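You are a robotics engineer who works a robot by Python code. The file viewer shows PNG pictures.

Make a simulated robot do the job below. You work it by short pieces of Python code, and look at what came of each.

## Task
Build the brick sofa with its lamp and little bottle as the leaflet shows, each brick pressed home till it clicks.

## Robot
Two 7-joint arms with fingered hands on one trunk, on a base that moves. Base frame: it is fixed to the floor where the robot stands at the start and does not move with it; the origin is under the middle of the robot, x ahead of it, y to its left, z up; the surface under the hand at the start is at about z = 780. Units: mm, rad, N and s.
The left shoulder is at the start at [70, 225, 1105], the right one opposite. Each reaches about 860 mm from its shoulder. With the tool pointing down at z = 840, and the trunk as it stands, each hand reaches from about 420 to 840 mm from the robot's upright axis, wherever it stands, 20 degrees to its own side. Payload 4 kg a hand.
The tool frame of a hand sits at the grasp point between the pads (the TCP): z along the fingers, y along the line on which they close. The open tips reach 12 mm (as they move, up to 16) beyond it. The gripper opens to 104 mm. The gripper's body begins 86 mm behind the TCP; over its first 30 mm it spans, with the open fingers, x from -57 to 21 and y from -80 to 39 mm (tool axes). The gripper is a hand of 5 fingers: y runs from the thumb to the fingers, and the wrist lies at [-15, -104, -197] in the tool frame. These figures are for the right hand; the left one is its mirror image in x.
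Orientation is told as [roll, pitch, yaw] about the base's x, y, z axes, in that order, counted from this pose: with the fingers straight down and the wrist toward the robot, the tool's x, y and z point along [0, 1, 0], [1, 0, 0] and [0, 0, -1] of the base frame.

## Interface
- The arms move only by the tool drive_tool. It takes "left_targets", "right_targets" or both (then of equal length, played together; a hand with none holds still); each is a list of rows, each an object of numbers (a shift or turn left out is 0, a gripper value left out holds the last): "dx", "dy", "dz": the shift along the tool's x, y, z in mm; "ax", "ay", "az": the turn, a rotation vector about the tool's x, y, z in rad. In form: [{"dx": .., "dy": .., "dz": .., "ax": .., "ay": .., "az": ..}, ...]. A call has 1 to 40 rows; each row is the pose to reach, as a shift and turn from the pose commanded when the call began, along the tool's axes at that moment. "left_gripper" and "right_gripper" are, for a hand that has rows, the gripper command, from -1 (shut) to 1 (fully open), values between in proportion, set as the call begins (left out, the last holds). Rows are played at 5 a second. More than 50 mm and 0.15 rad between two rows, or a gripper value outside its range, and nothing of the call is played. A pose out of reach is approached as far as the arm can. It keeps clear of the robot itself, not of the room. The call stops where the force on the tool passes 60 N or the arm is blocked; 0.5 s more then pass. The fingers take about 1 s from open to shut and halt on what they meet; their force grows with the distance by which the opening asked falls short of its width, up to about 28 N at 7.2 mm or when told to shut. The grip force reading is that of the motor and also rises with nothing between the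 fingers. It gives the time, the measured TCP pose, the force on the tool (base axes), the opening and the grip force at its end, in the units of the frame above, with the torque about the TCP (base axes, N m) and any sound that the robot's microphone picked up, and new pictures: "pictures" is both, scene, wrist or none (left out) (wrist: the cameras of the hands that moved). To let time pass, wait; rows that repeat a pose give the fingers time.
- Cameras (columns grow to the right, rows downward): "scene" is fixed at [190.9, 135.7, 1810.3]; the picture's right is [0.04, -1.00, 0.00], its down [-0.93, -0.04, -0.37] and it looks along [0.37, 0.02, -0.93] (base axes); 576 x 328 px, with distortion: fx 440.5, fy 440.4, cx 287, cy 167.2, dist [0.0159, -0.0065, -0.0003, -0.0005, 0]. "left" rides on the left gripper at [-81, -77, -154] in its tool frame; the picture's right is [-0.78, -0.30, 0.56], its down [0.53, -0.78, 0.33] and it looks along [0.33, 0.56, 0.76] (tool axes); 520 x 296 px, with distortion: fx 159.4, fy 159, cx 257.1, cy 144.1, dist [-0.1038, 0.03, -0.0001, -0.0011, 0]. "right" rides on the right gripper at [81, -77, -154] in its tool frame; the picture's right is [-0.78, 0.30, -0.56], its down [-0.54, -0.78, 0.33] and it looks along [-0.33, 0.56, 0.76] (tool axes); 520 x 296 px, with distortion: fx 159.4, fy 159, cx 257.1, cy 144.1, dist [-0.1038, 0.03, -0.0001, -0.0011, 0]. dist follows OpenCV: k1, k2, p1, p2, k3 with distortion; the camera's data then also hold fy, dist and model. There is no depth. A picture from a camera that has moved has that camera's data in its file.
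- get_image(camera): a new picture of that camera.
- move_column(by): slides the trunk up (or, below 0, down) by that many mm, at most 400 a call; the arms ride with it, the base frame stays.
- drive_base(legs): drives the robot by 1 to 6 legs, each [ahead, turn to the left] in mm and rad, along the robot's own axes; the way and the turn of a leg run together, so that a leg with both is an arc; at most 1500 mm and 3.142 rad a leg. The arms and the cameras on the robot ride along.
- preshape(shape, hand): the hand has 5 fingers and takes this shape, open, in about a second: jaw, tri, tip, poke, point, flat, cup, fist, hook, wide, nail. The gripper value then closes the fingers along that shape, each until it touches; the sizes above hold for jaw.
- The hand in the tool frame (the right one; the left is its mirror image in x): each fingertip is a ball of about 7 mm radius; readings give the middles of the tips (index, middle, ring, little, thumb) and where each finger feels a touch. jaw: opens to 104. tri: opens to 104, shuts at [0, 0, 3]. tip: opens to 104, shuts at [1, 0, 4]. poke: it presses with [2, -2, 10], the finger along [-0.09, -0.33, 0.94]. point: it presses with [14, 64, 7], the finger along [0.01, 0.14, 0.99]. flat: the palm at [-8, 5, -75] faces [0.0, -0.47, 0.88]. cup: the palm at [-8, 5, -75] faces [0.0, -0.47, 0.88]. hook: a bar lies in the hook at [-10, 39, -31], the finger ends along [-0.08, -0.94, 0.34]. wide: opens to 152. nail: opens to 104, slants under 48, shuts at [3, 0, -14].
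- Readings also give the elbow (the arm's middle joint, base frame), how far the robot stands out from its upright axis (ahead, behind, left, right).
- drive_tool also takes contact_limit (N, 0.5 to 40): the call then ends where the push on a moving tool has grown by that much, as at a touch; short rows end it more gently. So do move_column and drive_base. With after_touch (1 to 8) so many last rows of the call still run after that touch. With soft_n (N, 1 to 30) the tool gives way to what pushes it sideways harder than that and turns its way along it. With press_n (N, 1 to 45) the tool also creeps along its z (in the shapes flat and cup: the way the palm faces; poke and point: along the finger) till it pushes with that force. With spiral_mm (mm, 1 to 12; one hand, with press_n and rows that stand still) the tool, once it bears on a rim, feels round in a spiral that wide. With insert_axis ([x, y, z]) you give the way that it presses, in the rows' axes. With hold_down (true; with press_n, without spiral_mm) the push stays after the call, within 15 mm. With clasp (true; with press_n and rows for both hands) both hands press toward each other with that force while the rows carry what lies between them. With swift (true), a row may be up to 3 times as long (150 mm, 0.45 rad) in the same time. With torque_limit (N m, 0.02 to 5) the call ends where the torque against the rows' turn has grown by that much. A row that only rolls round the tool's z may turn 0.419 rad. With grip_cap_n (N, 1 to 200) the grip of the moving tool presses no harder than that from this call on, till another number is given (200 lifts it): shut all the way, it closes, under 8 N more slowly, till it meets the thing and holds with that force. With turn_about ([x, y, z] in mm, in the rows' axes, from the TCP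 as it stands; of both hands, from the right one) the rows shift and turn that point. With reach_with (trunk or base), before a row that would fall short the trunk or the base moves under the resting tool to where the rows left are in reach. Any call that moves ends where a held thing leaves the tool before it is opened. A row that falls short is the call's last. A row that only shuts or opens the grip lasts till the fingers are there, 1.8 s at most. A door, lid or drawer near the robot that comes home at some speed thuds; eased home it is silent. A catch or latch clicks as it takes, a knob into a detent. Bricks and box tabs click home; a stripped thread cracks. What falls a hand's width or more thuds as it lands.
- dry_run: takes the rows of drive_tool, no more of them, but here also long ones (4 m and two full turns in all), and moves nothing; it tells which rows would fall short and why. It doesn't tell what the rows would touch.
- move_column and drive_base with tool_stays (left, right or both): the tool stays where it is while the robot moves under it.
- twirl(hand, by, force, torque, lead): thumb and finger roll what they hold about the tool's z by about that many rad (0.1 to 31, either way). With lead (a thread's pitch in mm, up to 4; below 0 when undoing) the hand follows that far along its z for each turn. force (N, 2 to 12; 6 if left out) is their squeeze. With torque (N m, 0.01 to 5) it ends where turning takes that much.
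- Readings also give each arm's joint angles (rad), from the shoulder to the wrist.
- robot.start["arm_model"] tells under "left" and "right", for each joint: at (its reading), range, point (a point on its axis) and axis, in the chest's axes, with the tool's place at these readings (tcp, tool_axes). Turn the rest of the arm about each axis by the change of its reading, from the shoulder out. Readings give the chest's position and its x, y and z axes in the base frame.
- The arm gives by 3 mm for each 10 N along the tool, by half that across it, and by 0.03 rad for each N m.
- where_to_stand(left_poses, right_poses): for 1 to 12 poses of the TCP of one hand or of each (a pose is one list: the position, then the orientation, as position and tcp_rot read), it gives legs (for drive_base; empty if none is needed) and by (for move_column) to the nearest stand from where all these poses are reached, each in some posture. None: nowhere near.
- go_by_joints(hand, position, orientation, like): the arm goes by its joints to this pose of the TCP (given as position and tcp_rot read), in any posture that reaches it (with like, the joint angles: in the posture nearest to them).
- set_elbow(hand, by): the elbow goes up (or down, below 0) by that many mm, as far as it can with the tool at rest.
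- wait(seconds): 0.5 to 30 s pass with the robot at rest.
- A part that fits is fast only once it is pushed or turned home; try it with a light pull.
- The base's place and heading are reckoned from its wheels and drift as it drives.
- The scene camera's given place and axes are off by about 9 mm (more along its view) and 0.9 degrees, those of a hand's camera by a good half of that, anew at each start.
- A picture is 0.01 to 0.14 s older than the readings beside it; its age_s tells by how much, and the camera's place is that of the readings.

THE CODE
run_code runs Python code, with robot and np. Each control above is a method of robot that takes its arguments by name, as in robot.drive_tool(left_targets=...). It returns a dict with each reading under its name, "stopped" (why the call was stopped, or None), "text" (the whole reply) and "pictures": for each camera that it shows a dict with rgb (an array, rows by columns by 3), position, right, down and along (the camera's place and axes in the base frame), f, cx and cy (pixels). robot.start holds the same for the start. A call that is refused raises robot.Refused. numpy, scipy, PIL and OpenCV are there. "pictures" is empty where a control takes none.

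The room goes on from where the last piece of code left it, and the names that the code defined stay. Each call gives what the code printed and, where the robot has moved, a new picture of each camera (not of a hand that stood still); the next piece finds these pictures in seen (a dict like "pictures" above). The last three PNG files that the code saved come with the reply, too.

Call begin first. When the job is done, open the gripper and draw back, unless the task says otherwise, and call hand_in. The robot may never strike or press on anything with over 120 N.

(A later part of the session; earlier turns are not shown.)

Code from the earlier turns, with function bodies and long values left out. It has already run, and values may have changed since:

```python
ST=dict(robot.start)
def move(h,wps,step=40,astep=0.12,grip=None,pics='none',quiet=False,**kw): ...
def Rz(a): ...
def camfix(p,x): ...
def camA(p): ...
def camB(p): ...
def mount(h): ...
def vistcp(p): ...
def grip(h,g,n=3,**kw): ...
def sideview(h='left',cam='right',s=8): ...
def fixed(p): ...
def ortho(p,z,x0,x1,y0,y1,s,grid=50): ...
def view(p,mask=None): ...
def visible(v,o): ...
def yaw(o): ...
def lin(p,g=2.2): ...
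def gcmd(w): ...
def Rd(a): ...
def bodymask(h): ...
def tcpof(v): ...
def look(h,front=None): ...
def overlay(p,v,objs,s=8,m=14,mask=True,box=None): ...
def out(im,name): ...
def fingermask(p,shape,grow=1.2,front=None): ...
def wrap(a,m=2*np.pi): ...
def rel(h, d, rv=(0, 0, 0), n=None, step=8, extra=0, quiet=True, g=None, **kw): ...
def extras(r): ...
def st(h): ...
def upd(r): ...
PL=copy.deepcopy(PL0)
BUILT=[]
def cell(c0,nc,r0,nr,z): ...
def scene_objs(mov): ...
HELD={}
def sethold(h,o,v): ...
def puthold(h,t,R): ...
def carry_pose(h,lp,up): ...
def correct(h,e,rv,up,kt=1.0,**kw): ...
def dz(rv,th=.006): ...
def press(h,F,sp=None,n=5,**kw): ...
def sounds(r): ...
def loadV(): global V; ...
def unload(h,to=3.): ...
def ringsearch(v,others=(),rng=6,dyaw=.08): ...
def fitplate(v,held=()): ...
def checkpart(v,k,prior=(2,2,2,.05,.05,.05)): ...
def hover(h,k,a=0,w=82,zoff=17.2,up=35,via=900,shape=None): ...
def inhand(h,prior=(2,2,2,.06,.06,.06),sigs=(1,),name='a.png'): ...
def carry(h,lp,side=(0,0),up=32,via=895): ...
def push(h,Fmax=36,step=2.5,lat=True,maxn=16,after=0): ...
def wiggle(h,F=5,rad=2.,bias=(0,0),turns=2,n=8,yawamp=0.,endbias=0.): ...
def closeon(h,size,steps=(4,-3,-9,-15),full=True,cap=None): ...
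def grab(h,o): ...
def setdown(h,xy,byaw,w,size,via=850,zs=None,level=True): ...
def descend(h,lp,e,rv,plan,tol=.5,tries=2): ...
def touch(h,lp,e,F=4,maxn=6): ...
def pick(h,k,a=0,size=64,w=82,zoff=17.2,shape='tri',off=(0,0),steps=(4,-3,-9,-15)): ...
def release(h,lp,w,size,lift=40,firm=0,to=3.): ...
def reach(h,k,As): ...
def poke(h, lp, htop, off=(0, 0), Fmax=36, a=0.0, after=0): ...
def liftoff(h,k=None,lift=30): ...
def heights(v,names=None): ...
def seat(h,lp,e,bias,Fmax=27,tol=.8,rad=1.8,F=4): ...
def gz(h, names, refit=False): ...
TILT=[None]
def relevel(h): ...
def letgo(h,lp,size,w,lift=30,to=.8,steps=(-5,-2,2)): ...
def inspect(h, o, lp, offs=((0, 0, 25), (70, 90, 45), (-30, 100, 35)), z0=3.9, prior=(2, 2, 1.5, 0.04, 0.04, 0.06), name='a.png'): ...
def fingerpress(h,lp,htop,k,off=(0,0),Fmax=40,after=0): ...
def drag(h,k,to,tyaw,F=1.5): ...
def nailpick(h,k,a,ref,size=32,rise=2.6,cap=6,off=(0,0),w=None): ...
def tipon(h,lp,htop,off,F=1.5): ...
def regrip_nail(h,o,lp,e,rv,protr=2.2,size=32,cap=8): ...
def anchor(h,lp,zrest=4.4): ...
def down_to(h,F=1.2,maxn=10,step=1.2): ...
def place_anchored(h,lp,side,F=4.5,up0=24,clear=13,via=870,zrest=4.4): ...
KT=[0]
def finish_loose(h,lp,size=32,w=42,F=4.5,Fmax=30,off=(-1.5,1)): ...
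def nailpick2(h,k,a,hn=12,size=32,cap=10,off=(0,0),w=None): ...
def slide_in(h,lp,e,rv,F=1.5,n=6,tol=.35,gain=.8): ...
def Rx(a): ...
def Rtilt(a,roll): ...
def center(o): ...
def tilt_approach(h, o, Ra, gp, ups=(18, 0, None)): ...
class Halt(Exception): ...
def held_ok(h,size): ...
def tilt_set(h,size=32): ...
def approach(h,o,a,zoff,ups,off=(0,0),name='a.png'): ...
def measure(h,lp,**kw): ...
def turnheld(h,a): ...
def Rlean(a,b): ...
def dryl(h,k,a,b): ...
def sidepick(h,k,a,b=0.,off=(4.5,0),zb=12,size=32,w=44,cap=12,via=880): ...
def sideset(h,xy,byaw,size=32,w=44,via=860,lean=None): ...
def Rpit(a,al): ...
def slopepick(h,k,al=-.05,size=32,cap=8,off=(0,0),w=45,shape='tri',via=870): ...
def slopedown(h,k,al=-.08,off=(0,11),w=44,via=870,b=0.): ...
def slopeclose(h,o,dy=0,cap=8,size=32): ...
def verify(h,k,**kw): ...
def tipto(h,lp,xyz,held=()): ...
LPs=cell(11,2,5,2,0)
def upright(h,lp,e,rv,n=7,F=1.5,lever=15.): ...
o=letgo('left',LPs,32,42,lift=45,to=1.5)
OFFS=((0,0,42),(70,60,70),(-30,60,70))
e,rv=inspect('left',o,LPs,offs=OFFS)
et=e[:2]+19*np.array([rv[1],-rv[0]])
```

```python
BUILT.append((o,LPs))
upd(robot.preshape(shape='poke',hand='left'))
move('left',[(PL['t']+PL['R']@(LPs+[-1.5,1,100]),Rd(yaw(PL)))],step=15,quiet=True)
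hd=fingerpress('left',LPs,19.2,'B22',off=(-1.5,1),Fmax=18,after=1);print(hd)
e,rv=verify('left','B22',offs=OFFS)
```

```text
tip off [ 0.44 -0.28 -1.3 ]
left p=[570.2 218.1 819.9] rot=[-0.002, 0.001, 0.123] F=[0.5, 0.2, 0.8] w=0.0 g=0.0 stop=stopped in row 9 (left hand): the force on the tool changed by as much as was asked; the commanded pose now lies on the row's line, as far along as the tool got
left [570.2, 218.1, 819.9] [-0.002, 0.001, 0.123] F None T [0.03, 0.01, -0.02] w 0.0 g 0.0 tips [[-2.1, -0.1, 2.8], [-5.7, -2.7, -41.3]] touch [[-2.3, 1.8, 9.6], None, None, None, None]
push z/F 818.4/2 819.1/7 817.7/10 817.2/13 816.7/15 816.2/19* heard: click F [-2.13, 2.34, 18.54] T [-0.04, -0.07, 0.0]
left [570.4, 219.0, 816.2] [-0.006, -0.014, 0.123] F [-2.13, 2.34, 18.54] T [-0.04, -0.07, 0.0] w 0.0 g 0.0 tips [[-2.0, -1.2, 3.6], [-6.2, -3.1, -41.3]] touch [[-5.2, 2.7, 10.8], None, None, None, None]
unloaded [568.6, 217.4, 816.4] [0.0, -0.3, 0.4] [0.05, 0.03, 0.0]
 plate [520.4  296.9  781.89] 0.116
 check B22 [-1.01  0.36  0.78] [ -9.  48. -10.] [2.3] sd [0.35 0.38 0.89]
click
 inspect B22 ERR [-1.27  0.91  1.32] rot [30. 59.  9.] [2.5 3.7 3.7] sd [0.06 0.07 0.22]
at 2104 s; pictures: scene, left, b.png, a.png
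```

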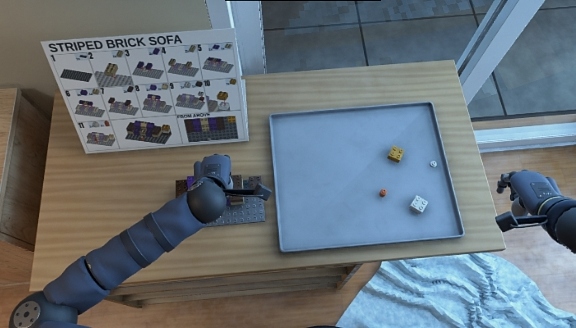

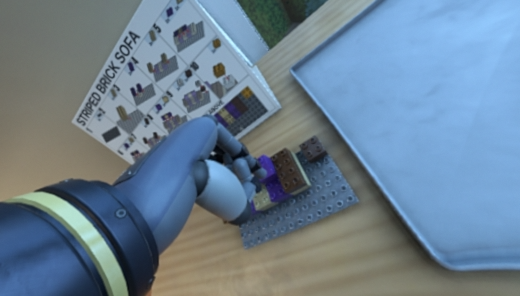

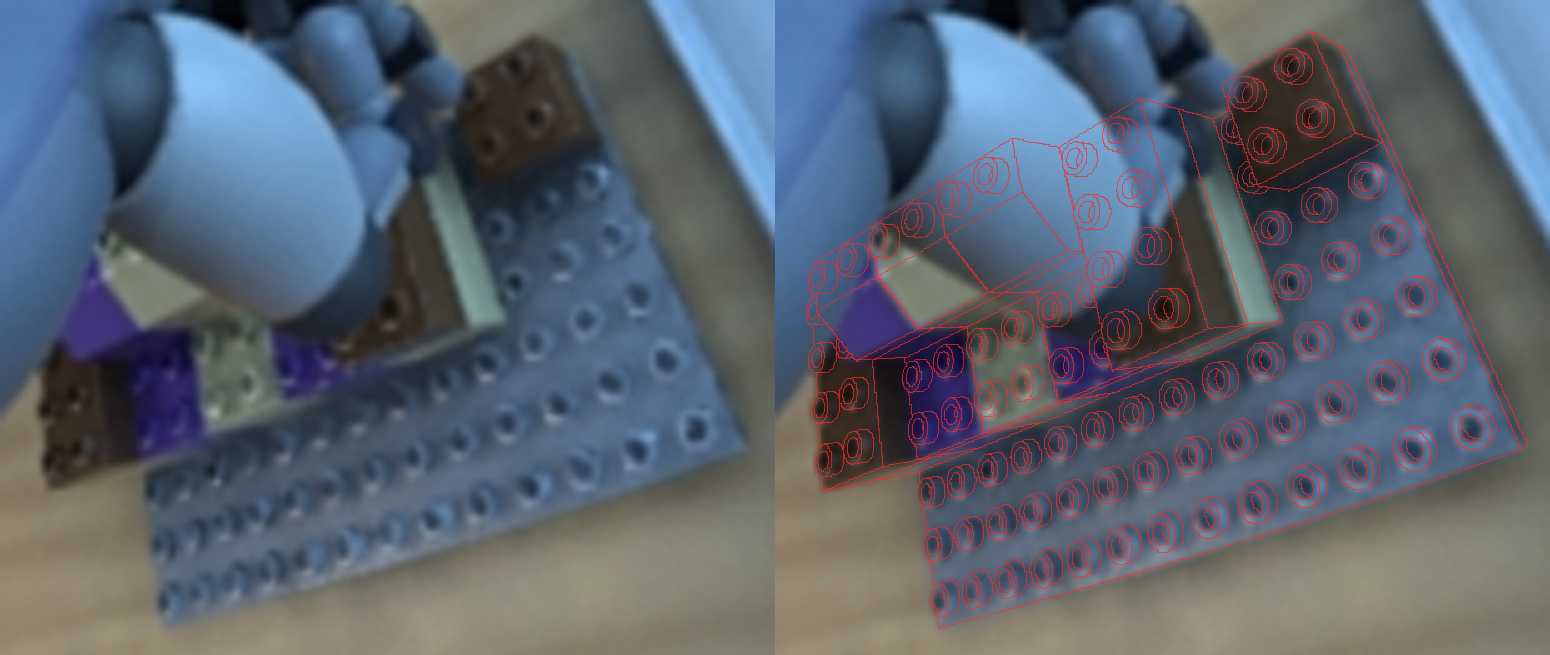

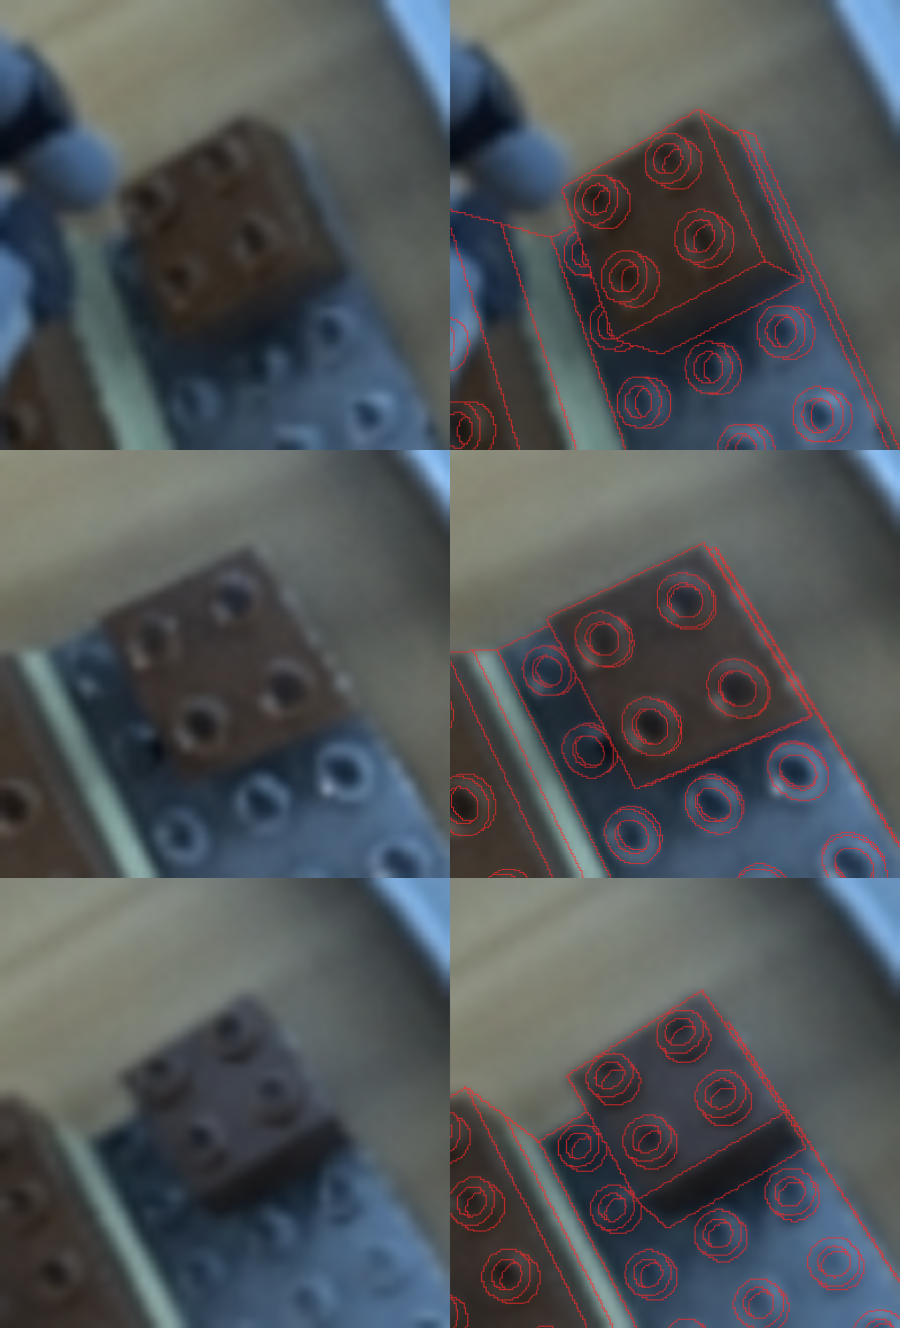

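```python
def toperr(h,e,rv): return e[:2]+HELD[h][0]['h']*np.array([rv[1],-rv[0]])
def slide_top(h,lp,e,rv,F=1.5,n=8,tol=.4,gain=.7,bias=(0,0)):
    same=0
    for i in range(n):
        d=toperr(h,e,rv)-bias
        if np.abs(d).max()<tol and abs(rv[2])<.025: break
        f=ST[h+'_mean force'][2];w=np.array([0,0,-dz(rv[2],.012)])
        r=rel(h,PL['R']@np.r_[-np.clip(d*gain,-1.3,1.3),np.clip((f-F)*.4,-.6,1)],w,n=2,extra=1)
        if sounds(r): print(sounds(r))
        e,rv=measure(h,lp);d1=toperr(h,e,rv)-bias;print('   top',d1)
        same=same+1 if np.abs(d1-d).max()<.25 and np.abs(d).max()<1.2 else 0
        if same>=2: print(' caught');break
    return e,rv
def place_top(h,lp,side,up0=24,clear=13,via=870,zrest=4.4,bias=(0,0)):
    side=np.array(side,float)
    e,rv=carry(h,lp,side,up=up0,via=via)
    correct(h,e-np.r_[side,0],dz(rv,.005),clear,kt=KT[0],contact_limit=3);e,rv=measure(h,lp)
    d=e-np.r_[side,0];d[:2]*=.7
    correct(h,d,dz(rv,.008),8,kt=KT[0]*.5,contact_limit=3);e,rv=measure(h,lp)
    down_to(h);e,rv=measure(h,lp);e,rv=anchor(h,lp,zrest)
    e,rv=slide_top(h,lp,e,rv,bias=bias);st(h)
    return e,rv
reach('left','W22',[0]);reach('left','G22',[0])
o=nailpick2('left','W22',0,hn=11.5)
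```

```text
left W22 a 0 yaw -0.57 every row is in reach
left G22 a 0 yaw -0.44 every row is in reach
left p=[ 524.5 -184.   830.6] rot=[0.0, -0.003, -0.562] F=[0.2, 0.1, -0.1] w=43.2 g=0.0 stop=None
 part [ 525.4  -186.56  784.  ] -0.581 [14.] move [  2.77  -1.17 -23.52]
 part [ 525.71 -185.56  784.  ] -0.568 [14.7] move [ -0.9   -0.17 -17.48]
 part [ 526.67 -185.82  784.  ] -0.564 [14.7] move [ 1.06 -0.61  0.38]
left [526.0, -184.5, 788.8] [-0.001, -0.001, -0.57] F [-0.2, 0.31, 0.88] T [0.01, 0.03, 0.0] w 27.7 g 10.2 tips [[-2.3, 21.0, -13.9], [-2.3, -21.7, -14.4]] touch [[-0.2, 16.4, -11.4], None, None, None, [-0.1, -16.0, -10.2]]
 inhand [0.05 1.46 4.56] world tilt [-590.    6.   14.] [15.5]
left [523.9, -187.0, 803.6] [-0.001, -0.003, -0.57] F [-0.16, -0.05, -0.24] T [0.0, 0.01, -0.02] w 27.3 g 9.6 tips [[-2.3, 21.0, -13.9], [-0.9, -21.3, -14.8]] touch [[0.0, 16.2, -10.5], None, None, None, [1.6, -14.5, -11.3]]
at 2124 s; pictures: scene, left, a.png
```

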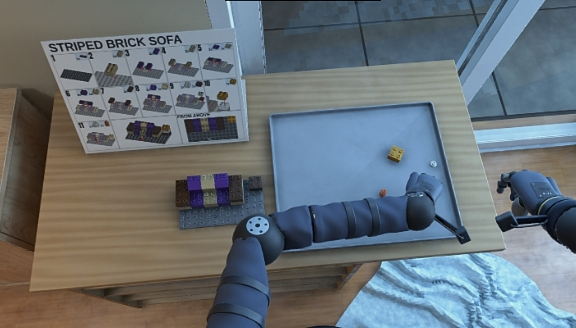

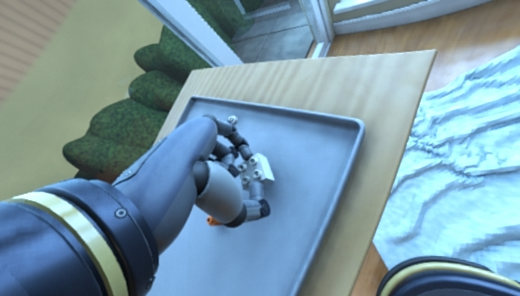

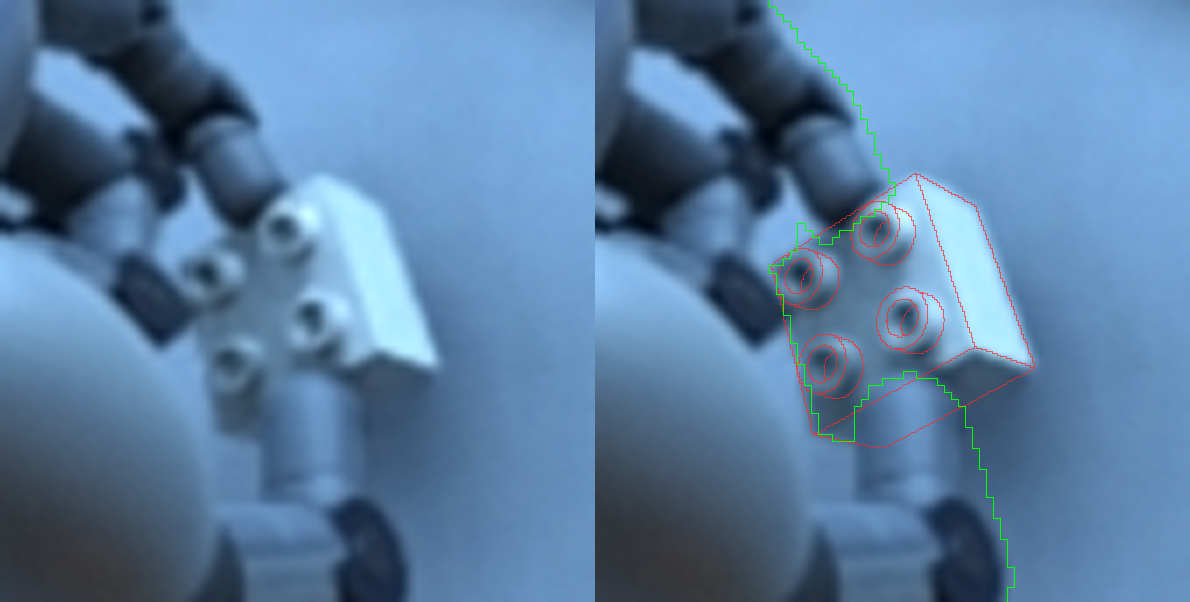

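```python
LPs=cell(11,2,5,2,19.2)
e,rv=place_top('left',LPs,(-1.2,-1.2),up0=26,clear=13,via=885)
```

```text
pl [520.5 296.  781.3] 0.112 [ 7.3 15.4] inh [-1.1  1.2  4.6] ERR [ 0.78 -4.39 26.38] rot [-15.   4. -25.] F [ 0.  -0.1 -0.3]
 pl [519.8 296.2 780.2] 0.114 [ 6.8 14.3] inh [-0.5  1.2  4.6] ERR [-2.42  0.94 12.64] rot [ 7. -0. 44.] F [ 0.2  0.3 -0.1]
 pl [520.  296.2 781.2] 0.117 [ 7.4 15.4] inh [-0.6  1.2  4.6] ERR [-1.01 -0.62  8.89] rot [ 9. -3.  7.] F [0.3 0.2 0. ]
 pl [520.2 296.5 781.1] 0.115 [ 6.8 14.1] inh [-0.4  1.5  4.6] ERR [-0.26 -1.03  2.75] rot [ 16. -10.   9.] F [-0.  -0.7  2.7]
 anchored by 1.65 ERR [-1.13 -1.77  4.4 ] [ 16. -10.  12.] inh [-1.17  0.62  2.93]
 pl [519.6 295.3 781.2] 0.116 [ 7.5 14.6] inh [-1.2  0.4  3. ] ERR [-0.56 -1.16  4.32] rot [18.  0. 15.] F [-0.4 -1.   2.6]
   top [-0.55 -1.51]
 pl [519.7 296.4 780.5] 0.115 [ 6.5 14.4] inh [-1.2  0.3  3. ] ERR [-0.1   0.94  4.11] rot [18.  7. 11.] F [-0.3 -0.3 -0.2]
   top [0.03 0.6 ]
 pl [519.9 296.4 780.6] 0.115 [ 7.6 15.3] inh [-1.3  0.3  3. ] ERR [-0.12  0.85  3.62] rot [17.  3.  6.] F [-0.5  0.6  2.4]
   top [-0.06  0.53]
 pl [519.2 294.7 781.3] 0.114 [ 7.8 16.1] inh [-1.2  0.3  3. ] ERR [-0.1   0.84  3.54] rot [15.  8. 10.] F [-0.5  0.8  0.3]
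   top [0.06 0.54]
 caught
left [568.7, 213.5, 813.8] [-0.004, -0.007, 0.114] F [-0.52, 0.85, 0.33] T [-0.03, 0.0, -0.03] w 27.0 g 9.4 tips [[-1.9, 21.1, -14.0], [-2.4, -20.9, -15.1]] touch [[0.3, 15.6, -9.8], None, None, None, [-0.2, -14.9, -11.0]]
at 2143 s; pictures: scene, left, a.png
```

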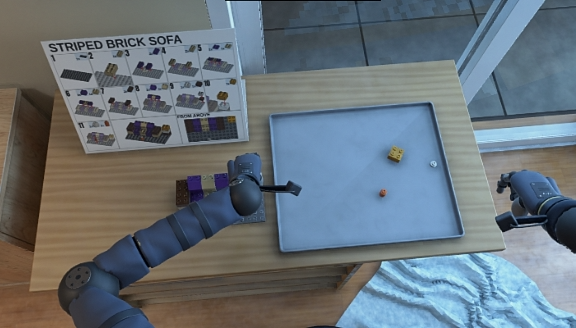

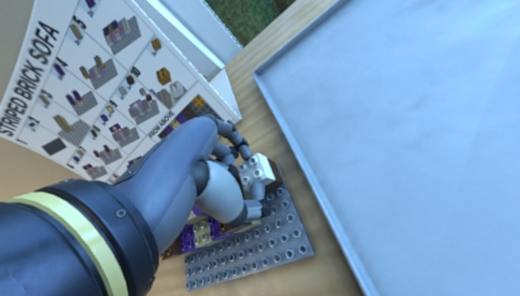

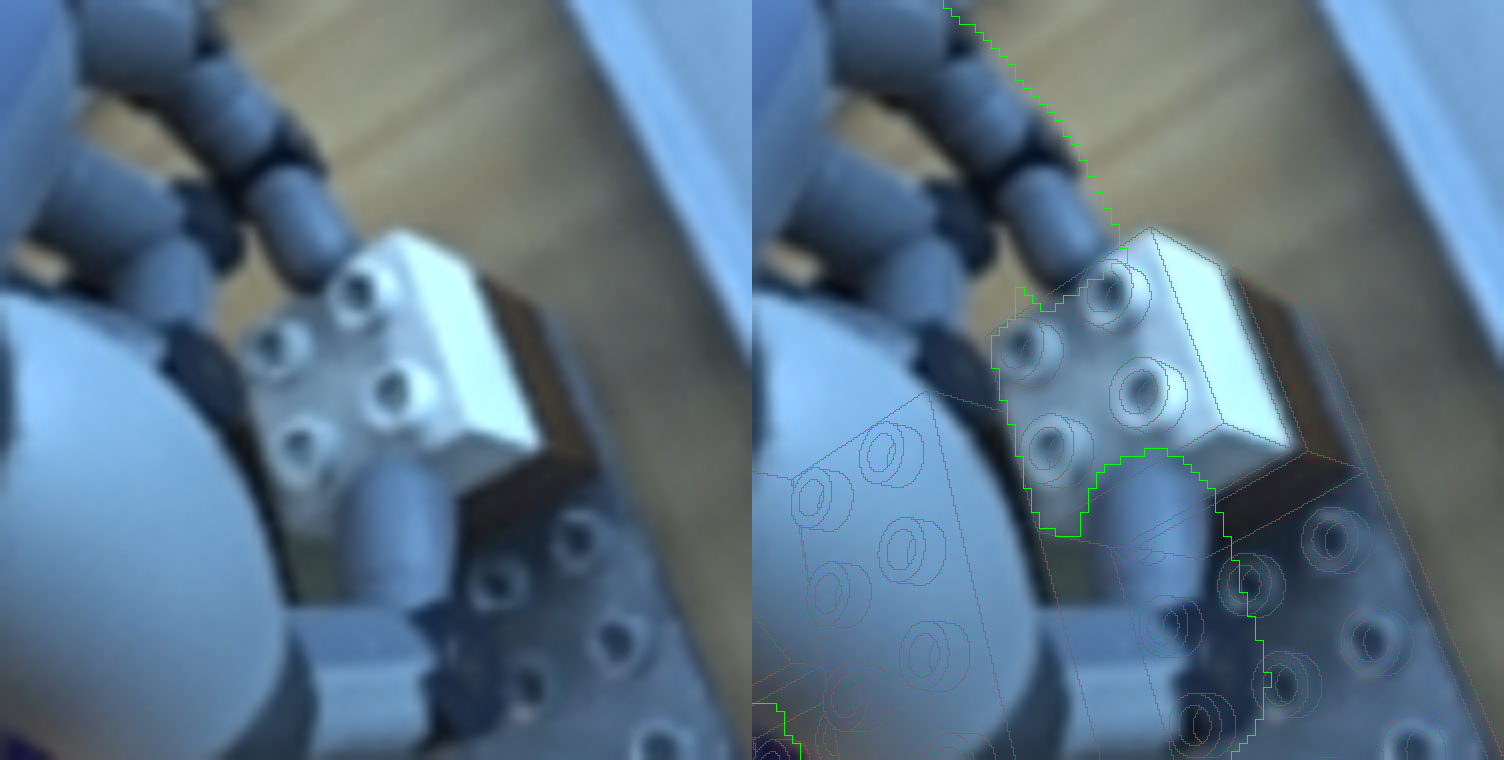

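```python
def finish_top(h,lp,offs,F=5,lift=40,Fmax=24,size=32,w=42,off=(-1.5,1)):
    down_to(h,F=F,step=1.2);e,rv=measure(h,lp,name=None)
    o=letgo(h,lp,size,w,lift=lift,to=1.5)
    e,rv=inspect(h,o,lp,offs=offs);et=e[:2]+o['h']*np.array([rv[1],-rv[0]]);print('top err',et);hd=None
    if np.abs(et).max()<.7 and abs(rv[2])<.03 and e[2]<4.7:
        BUILT.append((o,lp));upd(robot.preshape(shape='poke',hand=h))
        move(h,[(PL['t']+PL['R']@(lp*[1,1,0]+[off[0],off[1],max(105,lp[2]+o['h']+45)]),Rd(yaw(PL)))],step=15,quiet=True)
        hd=fingerpress(h,lp,o['h'],o['name'],off=off,Fmax=Fmax,after=2)
    return o,e,rv,hd
o,e,rv,hd=finish_top('left',LPs,((0,0,35),(70,60,55),(-30,60,55)));print(hd)
```

```text
pl [521.  294.5 781.6] 0.112 [ 7.3 14.8] inh [-0.7  0.6  3. ] ERR [0.31 1.44 1.99] rot [17.  2. -2.] F [-0.8  1.2  4.7]
unloaded [568.2, 214.5, 811.1] [0.4, 0.1, 0.1] [-0.01, 0.03, 0.04]
left [568.4, 214.4, 810.9] [-0.006, -0.007, 0.113] F [-0.15, -0.09, -0.02] T [-0.01, 0.0, -0.01] w 41.8 g 0.0 tips [[-2.1, 27.9, -13.7], [-2.5, -29.0, -15.1]] touch None
 inspect W22 ERR [0.08 0.95 3.08] rot [ 47. -13.   6.] [12.6 15.  11.3] sd [0.03 0.03 0.12]
top err [-0.17  0.04]
 tip off [0.49 0.72 0.42]
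left p=[566.9 218.3 839. ] rot=[-0.003, 0.003, 0.113] F=[0.6, -0.3, 1.3] w=0.0 g=0.0 stop=stopped in row 9 (left hand): the force on the tool changed by as much as was asked; the commanded pose now lies on the row's line, as far along as the tool got
left [566.9, 218.3, 839.0] [-0.003, 0.003, 0.113] F None T [0.01, 0.02, 0.0] w 0.0 g 0.0 tips [[-3.4, -0.4, 3.6], [-5.9, -2.7, -41.3]] touch [[-1.2, -0.9, 8.1], None, None, None, None]
push z/F 839.0/5 837.9/6 838.1/8 835.9/9* 836.1/14 833.9/17 heard: click F [-0.45, 2.59, 17.2] T [-0.07, -0.06, -0.01]
left [567.9, 217.6, 833.9] [-0.007, -0.011, 0.114] F [-0.45, 2.59, 17.2] T [-0.07, -0.06, -0.01] w 0.0 g 0.0 tips [[-1.9, -0.9, 2.9], [-5.8, -4.0, -41.1]] touch [[-5.5, 2.3, 9.6], None, None, None, None]
unloaded [567.8, 217.7, 836.5] [0.6, 0.4, 2.2] [-0.01, 0.01, 0.0]
 plate [520.57 295.99 781.48] 0.114
 check W22 [ 0.42  0.58 -1.32] [-4. 12.  5.] [11.8] sd [0.27 0.3  0.67]
click
at 2178 s; pictures: scene, left, a.png, b.png
```

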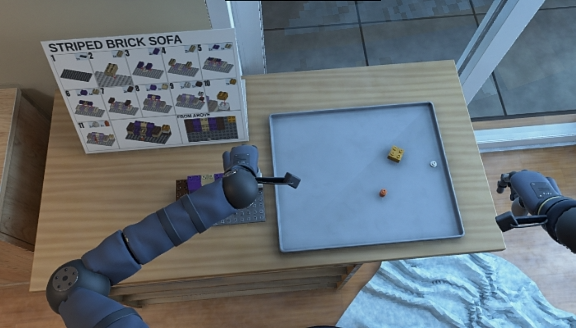

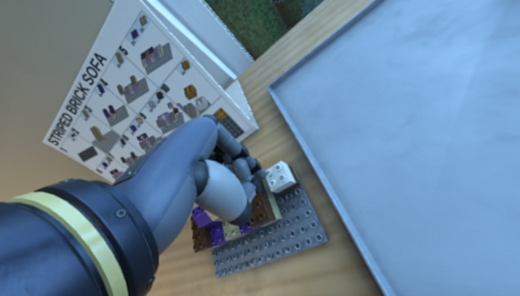

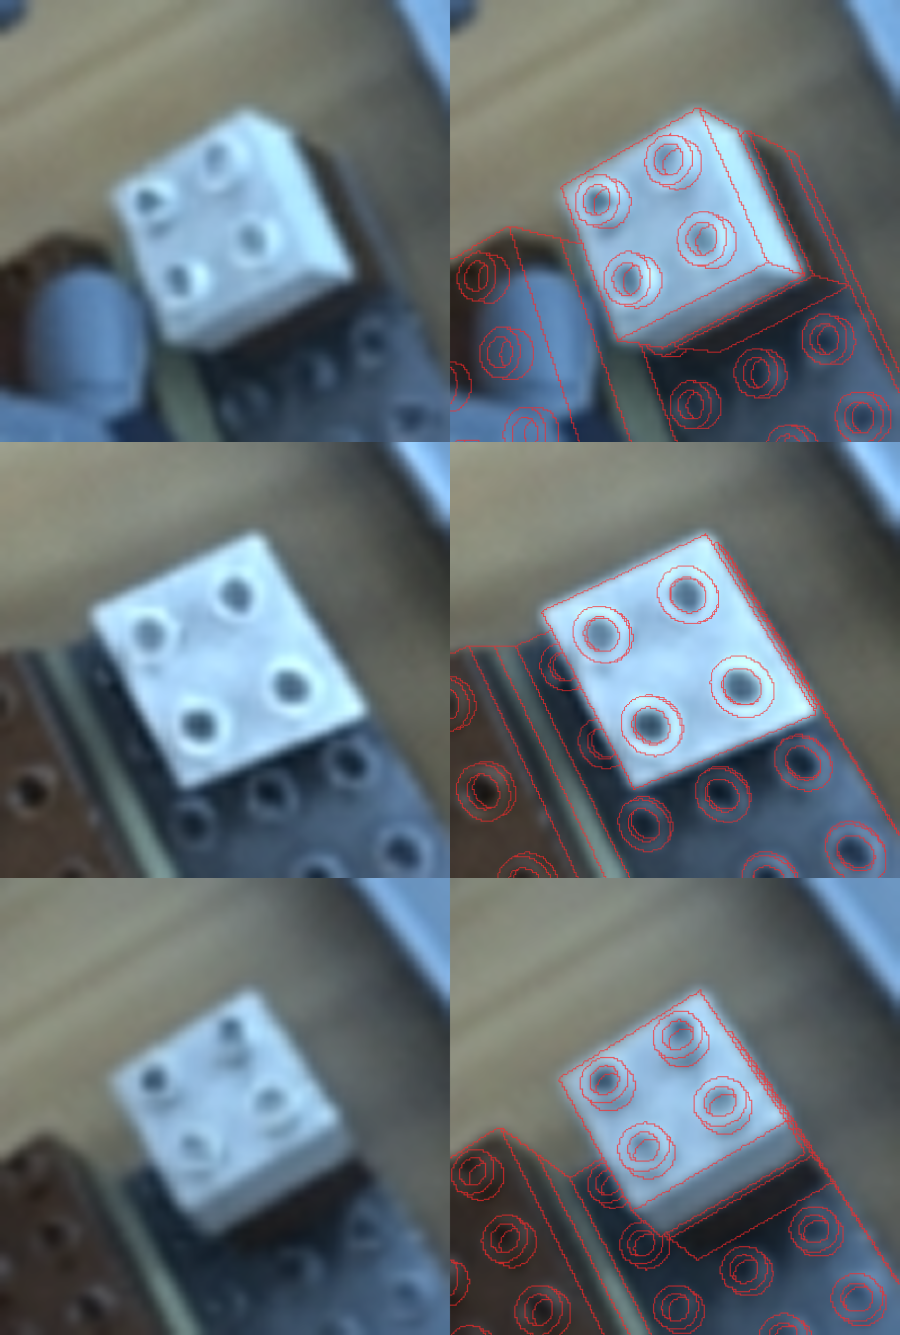

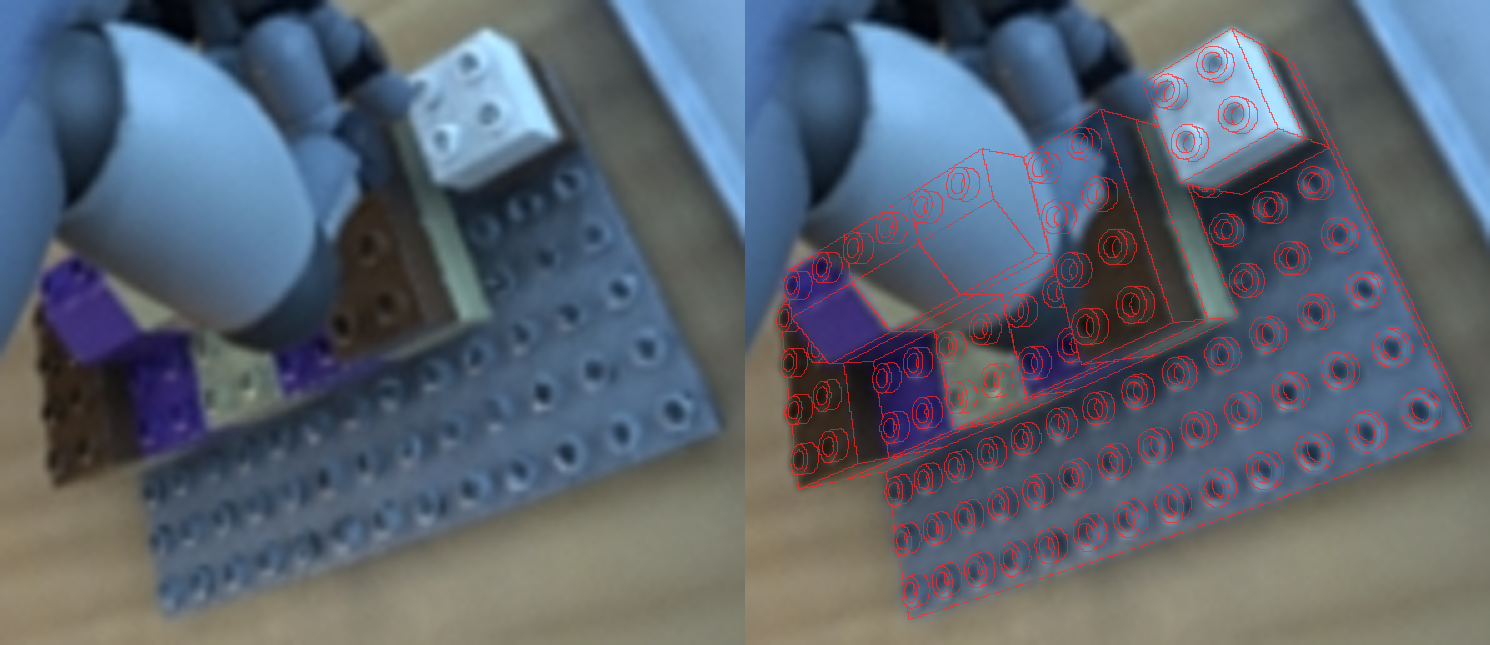

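```python
o=nailpick2('left','G22',0,hn=11.5)
```

```text
left p=[ 663.  -143.   827.4] rot=[-0.002, 0.002, -0.445] F=[-0.9, -0.2, 0.3] w=41.9 g=0.0 stop=None
 part [ 659.6  -139.98  784.  ] -0.445 [8.4] move [ -2.78   2.56 -22.39]
 part [ 659.14 -140.34  784.  ] -0.431 [10.3] move [  0.54  -0.3  -18.11]
 part [ 659.08 -140.26  784.  ] -0.435 [10.] move [ 2.06  1.52 -0.21]
left [658.8, -139.4, 788.7] [-0.003, 0.001, -0.437] F [-0.26, -0.05, 0.18] T [0.0, 0.01, 0.01] w 27.1 g 9.7 tips [[-2.0, 21.1, -14.1], [-2.0, -22.6, -15.1]] touch [[-0.4, 16.0, -11.2], None, None, None, [0.0, -16.1, -10.2]]
 inhand [-0.01  0.49  5.66] world tilt [-427.   15.   -3.] [8.7]
left [658.5, -139.6, 804.5] [-0.003, 0.001, -0.437] F [-0.05, -0.17, 0.24] T [-0.03, 0.02, -0.03] w 26.9 g 10.0 tips [[-2.0, 21.1, -14.1], [-2.0, -22.6, -15.1]] touch [[0.1, 16.0, -10.6], None, None, None, [0.3, -16.1, -10.1]]
at 2198 s; pictures: scene, left, a.png
```

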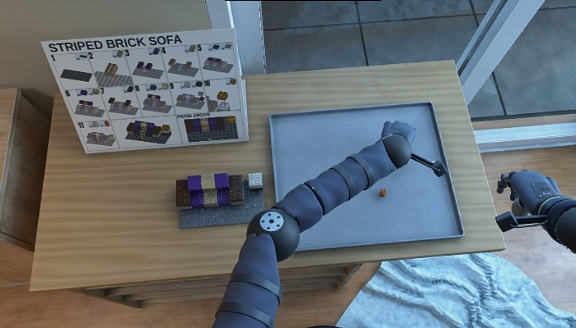

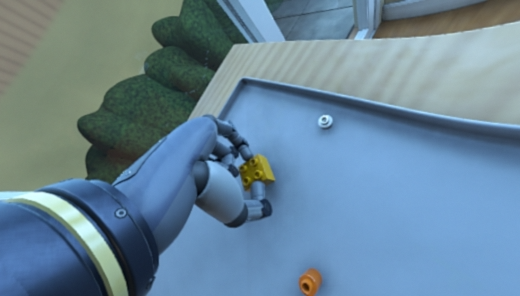

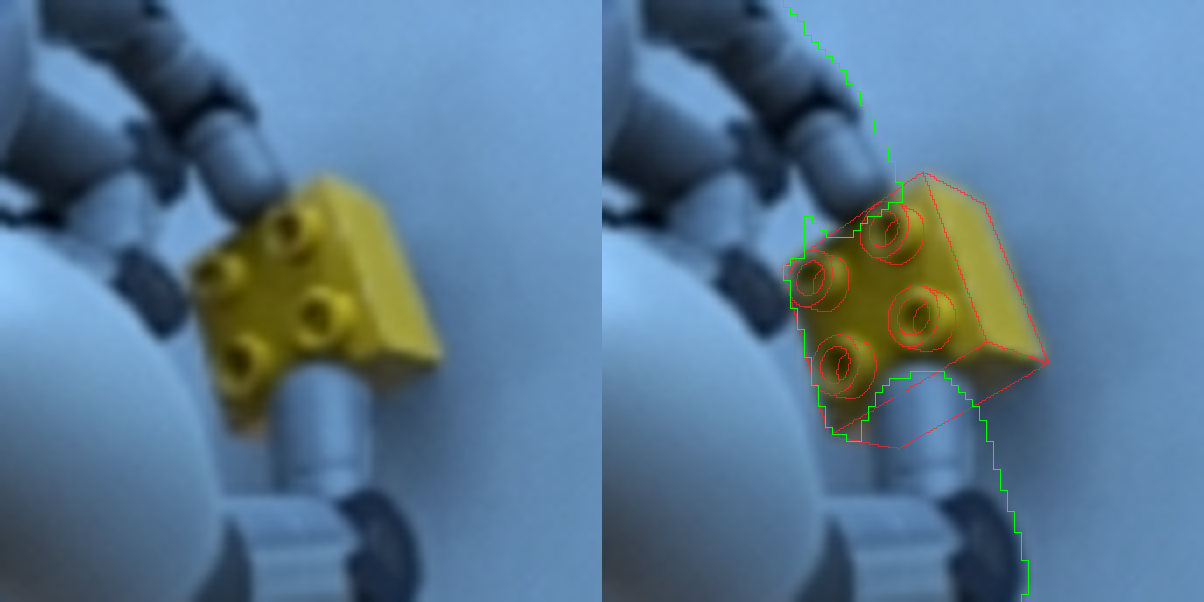

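```python
LPs=cell(11,2,5,2,38.4)
e,rv=place_top('left',LPs,(-1.2,-1.0),up0=26,clear=13,via=895,bias=np.array([0,.4]))
```

```text
pl [520.6 296.5 780.3] 0.115 [ 8.2 11. ] inh [0.9 0.7 5.6] ERR [-1.1  -1.04 28.35] rot [ 25.  -2. -40.] F [ 0.4  0.  -0.3]
 pl [520.3 297.3 779.5] 0.115 [7.5 8.7] inh [0.  0.7 5.6] ERR [-0.59 -2.73 13.05] rot [ 9. -5. 46.] F [ 0.4 -0.2 -0.1]
 pl [520.  296.2 780.1] 0.116 [6.5 7.9] inh [0.  0.3 5.6] ERR [-1.37 -1.56  7.51] rot [14.  8.  8.] F [-0.2  0.   0.5]
 pl [520.3 296.4 781. ] 0.112 [6.4 8.4] inh [0.9 0.3 5.6] ERR [-1.08 -0.93  3.48] rot [  9.  21. -33.] F [-0.4  0.7  2.7]
 anchored by 0.92 ERR [-1.52 -1.33  4.4 ] [  9.  21. -31.] inh [ 0.5  -0.17  4.68]
 pl [520.4 296.7 780.9] 0.114 [6.6 8. ] inh [-0.1 -0.1  4.7] ERR [-1.4  -0.69  4.33] rot [ -5.  12. -12.] F [ 0.5 -0.3  0.9]
   top [-1.18 -1.  ]
 pl [520.5 296.6 781.5] 0.114 [7.8 8.8] inh [-0.7 -0.9  4.7] ERR [-1.42 -0.43  3.83] rot [-22.  30.  10.] F [ 0.3 -0.1  0.5]
   top [-0.86 -0.42]
 pl [520.  296.4 780.1] 0.117 [7.6 9.1] inh [-0.9 -0.9  4.6] ERR [-1.43 -0.58  3.69] rot [-22.  32.   4.] F [-1.   0.4  2.2]
   top [-0.81 -0.56]
 pl [519.8 296.6 780.4] 0.12 [6.  6.9] inh [-0.7 -0.8  4.6] ERR [-1.39 -0.41  3.96] rot [-17.  33.  11.] F [-0.  -0.2  0.5]
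   top [-0.75 -0.48]
 caught
left [569.4, 214.3, 833.9] [-0.009, -0.012, 0.117] F [-0.03, -0.16, 0.48] T [0.0, 0.02, 0.01] w 26.9 g 10.1 tips [[-2.0, 21.1, -14.1], [-2.4, -20.8, -15.4]] touch [[0.0, 16.2, -9.8], None, None, None, [0.3, -16.0, -8.9]]
at 2216 s; pictures: scene, left, a.png
```

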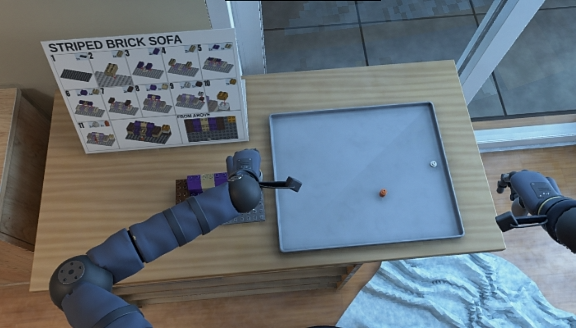

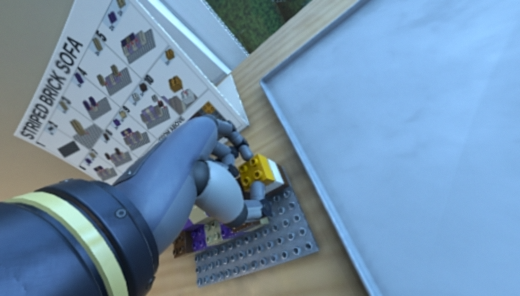

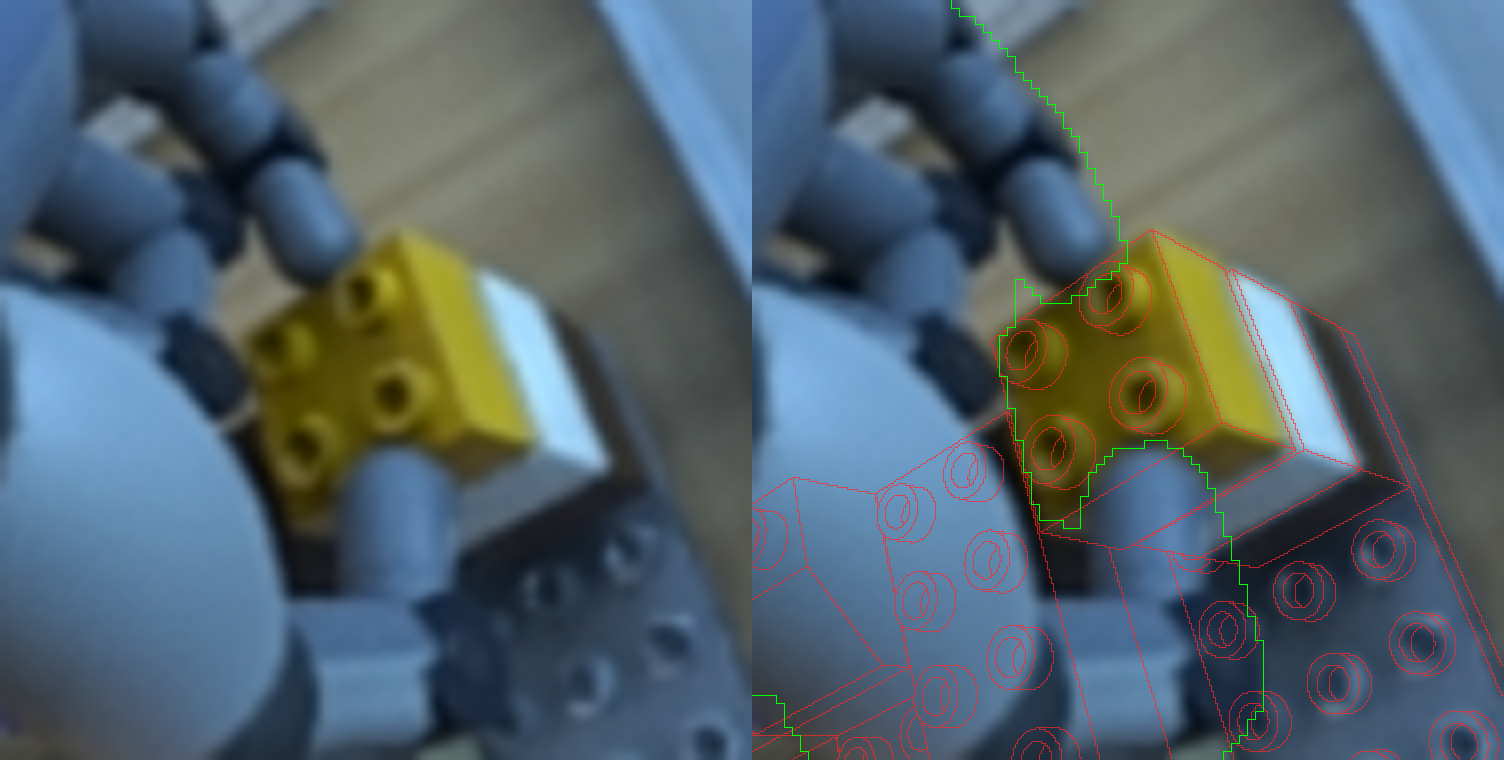

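```python
for i in range(2):
    r=rel('left',PL['R']@np.r_[.9,.4,np.clip((ST['left_mean force'][2]-1.5)*.4,-.6,1)],n=2,extra=1)
    e,rv=measure('left',LPs);print('top',toperr('left',e,rv),ST['left_position'])
```

```text
pl [521.4 296.8 780.4] 0.124 [7.5 8.7] inh [-0.8 -0.8  4.6] ERR [-1.29 -0.29  3.81] rot [-22.  30.   8.] F [-1.1 -0.8  2.4]
top [-0.71  0.13] [571.5, 215.6, 833.8]
 pl [522.8 297.9 780.8] 0.128 [6.6 7.3] inh [-0.8 -0.8  4.6] ERR [-1.31 -0.42  4.09] rot [-22.  28.   7.] F [-0.5  0.2  0.5]
top [-0.77 -0.  ] [573.6, 216.3, 834.4]
at 2218 s; pictures: scene, a.png
```

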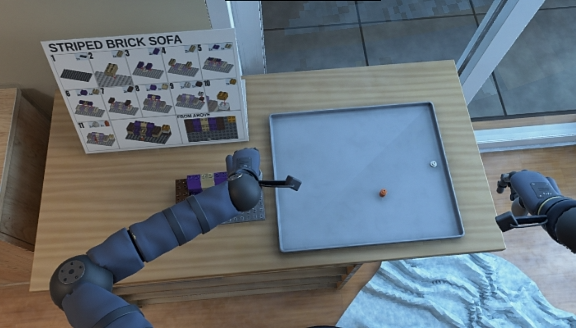

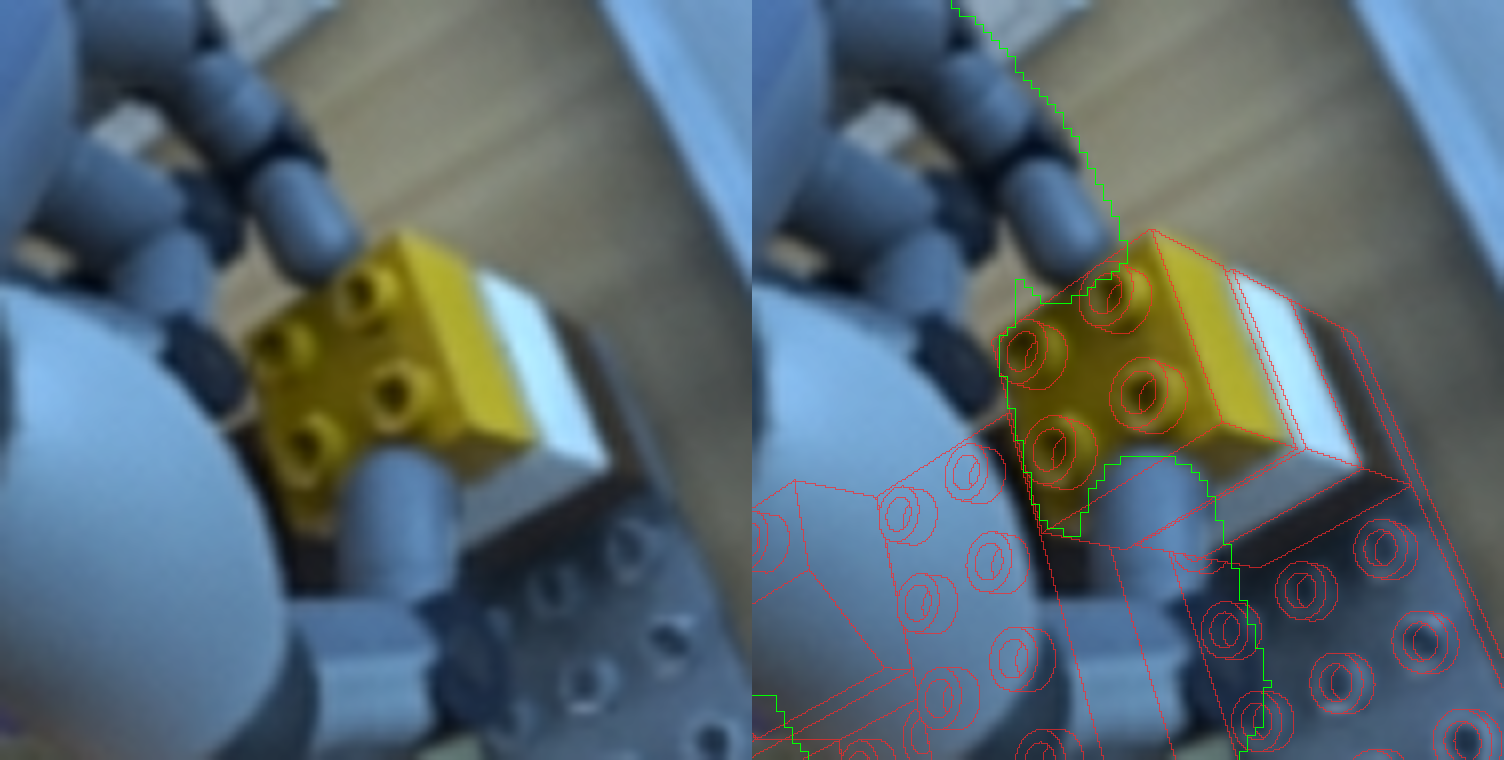

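```python
o,e,rv,hd=finish_top('left',LPs,((0,0,30),(70,70,45),(-30,70,45)),lift=35);print(hd)
```

```text
pl [522.5 296.9 780.3] 0.129 [ 8.6 10.2] inh [-1.1 -1.   4.6] ERR [-1.27 -0.15  3.24] rot [-32.  38.  10.] F [-2.2 -0.3  5.5]
unloaded [573.3, 217.5, 834.3] [-0.2, -0.5, 0.9] [-0.02, 0.02, 0.05]
left [573.1, 217.6, 832.7] [-0.008, -0.012, 0.116] F [-0.1, -0.02, -0.15] T [-0.01, 0.02, 0.01] w 43.3 g 0.1 tips [[-0.8, 28.5, -14.6], [-0.7, -29.0, -14.7]] touch None
 inspect G22 ERR [-0.78  0.25  2.84] rot [-17.  26.   7.] [7.  7.3 7.6] sd [0.03 0.04 0.15]
top err [-0.29  0.57]
 tip off [-1.72 -1.65  0.23]
left p=[571.3 217.8 858.3] rot=[0.001, 0.0, 0.121] F=[-0.6, 0.1, 1.2] w=0.0 g=0.0 stop=stopped in row 9 (left hand): the force on the tool changed by as much as was asked; the commanded pose now lies on the row's line, as far along as the tool got
left [571.3, 217.8, 858.3] [0.001, 0.0, 0.121] F None T [-0.02, 0.01, 0.01] w 0.0 g 0.0 tips [[-3.1, 0.2, 2.3], [-6.0, -2.8, -40.8]] touch [[-5.1, 2.8, 10.0], None, None, None, None]
push z/F 858.6/3 857.4/6 853.8/6 853.5/8 853.4/12 852.1/15 850.8/19 849.0/19* 848.5/21 849.0/23 heard: click F [3.97, 2.14, 22.83] T [-0.2, 0.26, 0.0]
left [575.4, 219.8, 849.0] [-0.013, -0.012, 0.123] F [3.97, 2.14, 22.83] T [-0.2, 0.26, 0.0] w 0.0 g 0.0 tips [[-4.1, -10.6, -2.5], [-6.0, -2.8, -40.8]] touch [[-8.3, -11.3, 4.5], None, None, None, None]
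unloaded [571.0, 218.6, 852.7] [0.0, -0.9, 3.1] [-0.03, 0.02, 0.03]
 plate [518.44 297.59 781.2 ] 0.098
 check G22 [-0.16  0.43 -1.39] [-0. 34.  1.] [7.1] sd [0.22 0.29 0.71]
click
at 2257 s; pictures: scene, left, a.png, b.png
```

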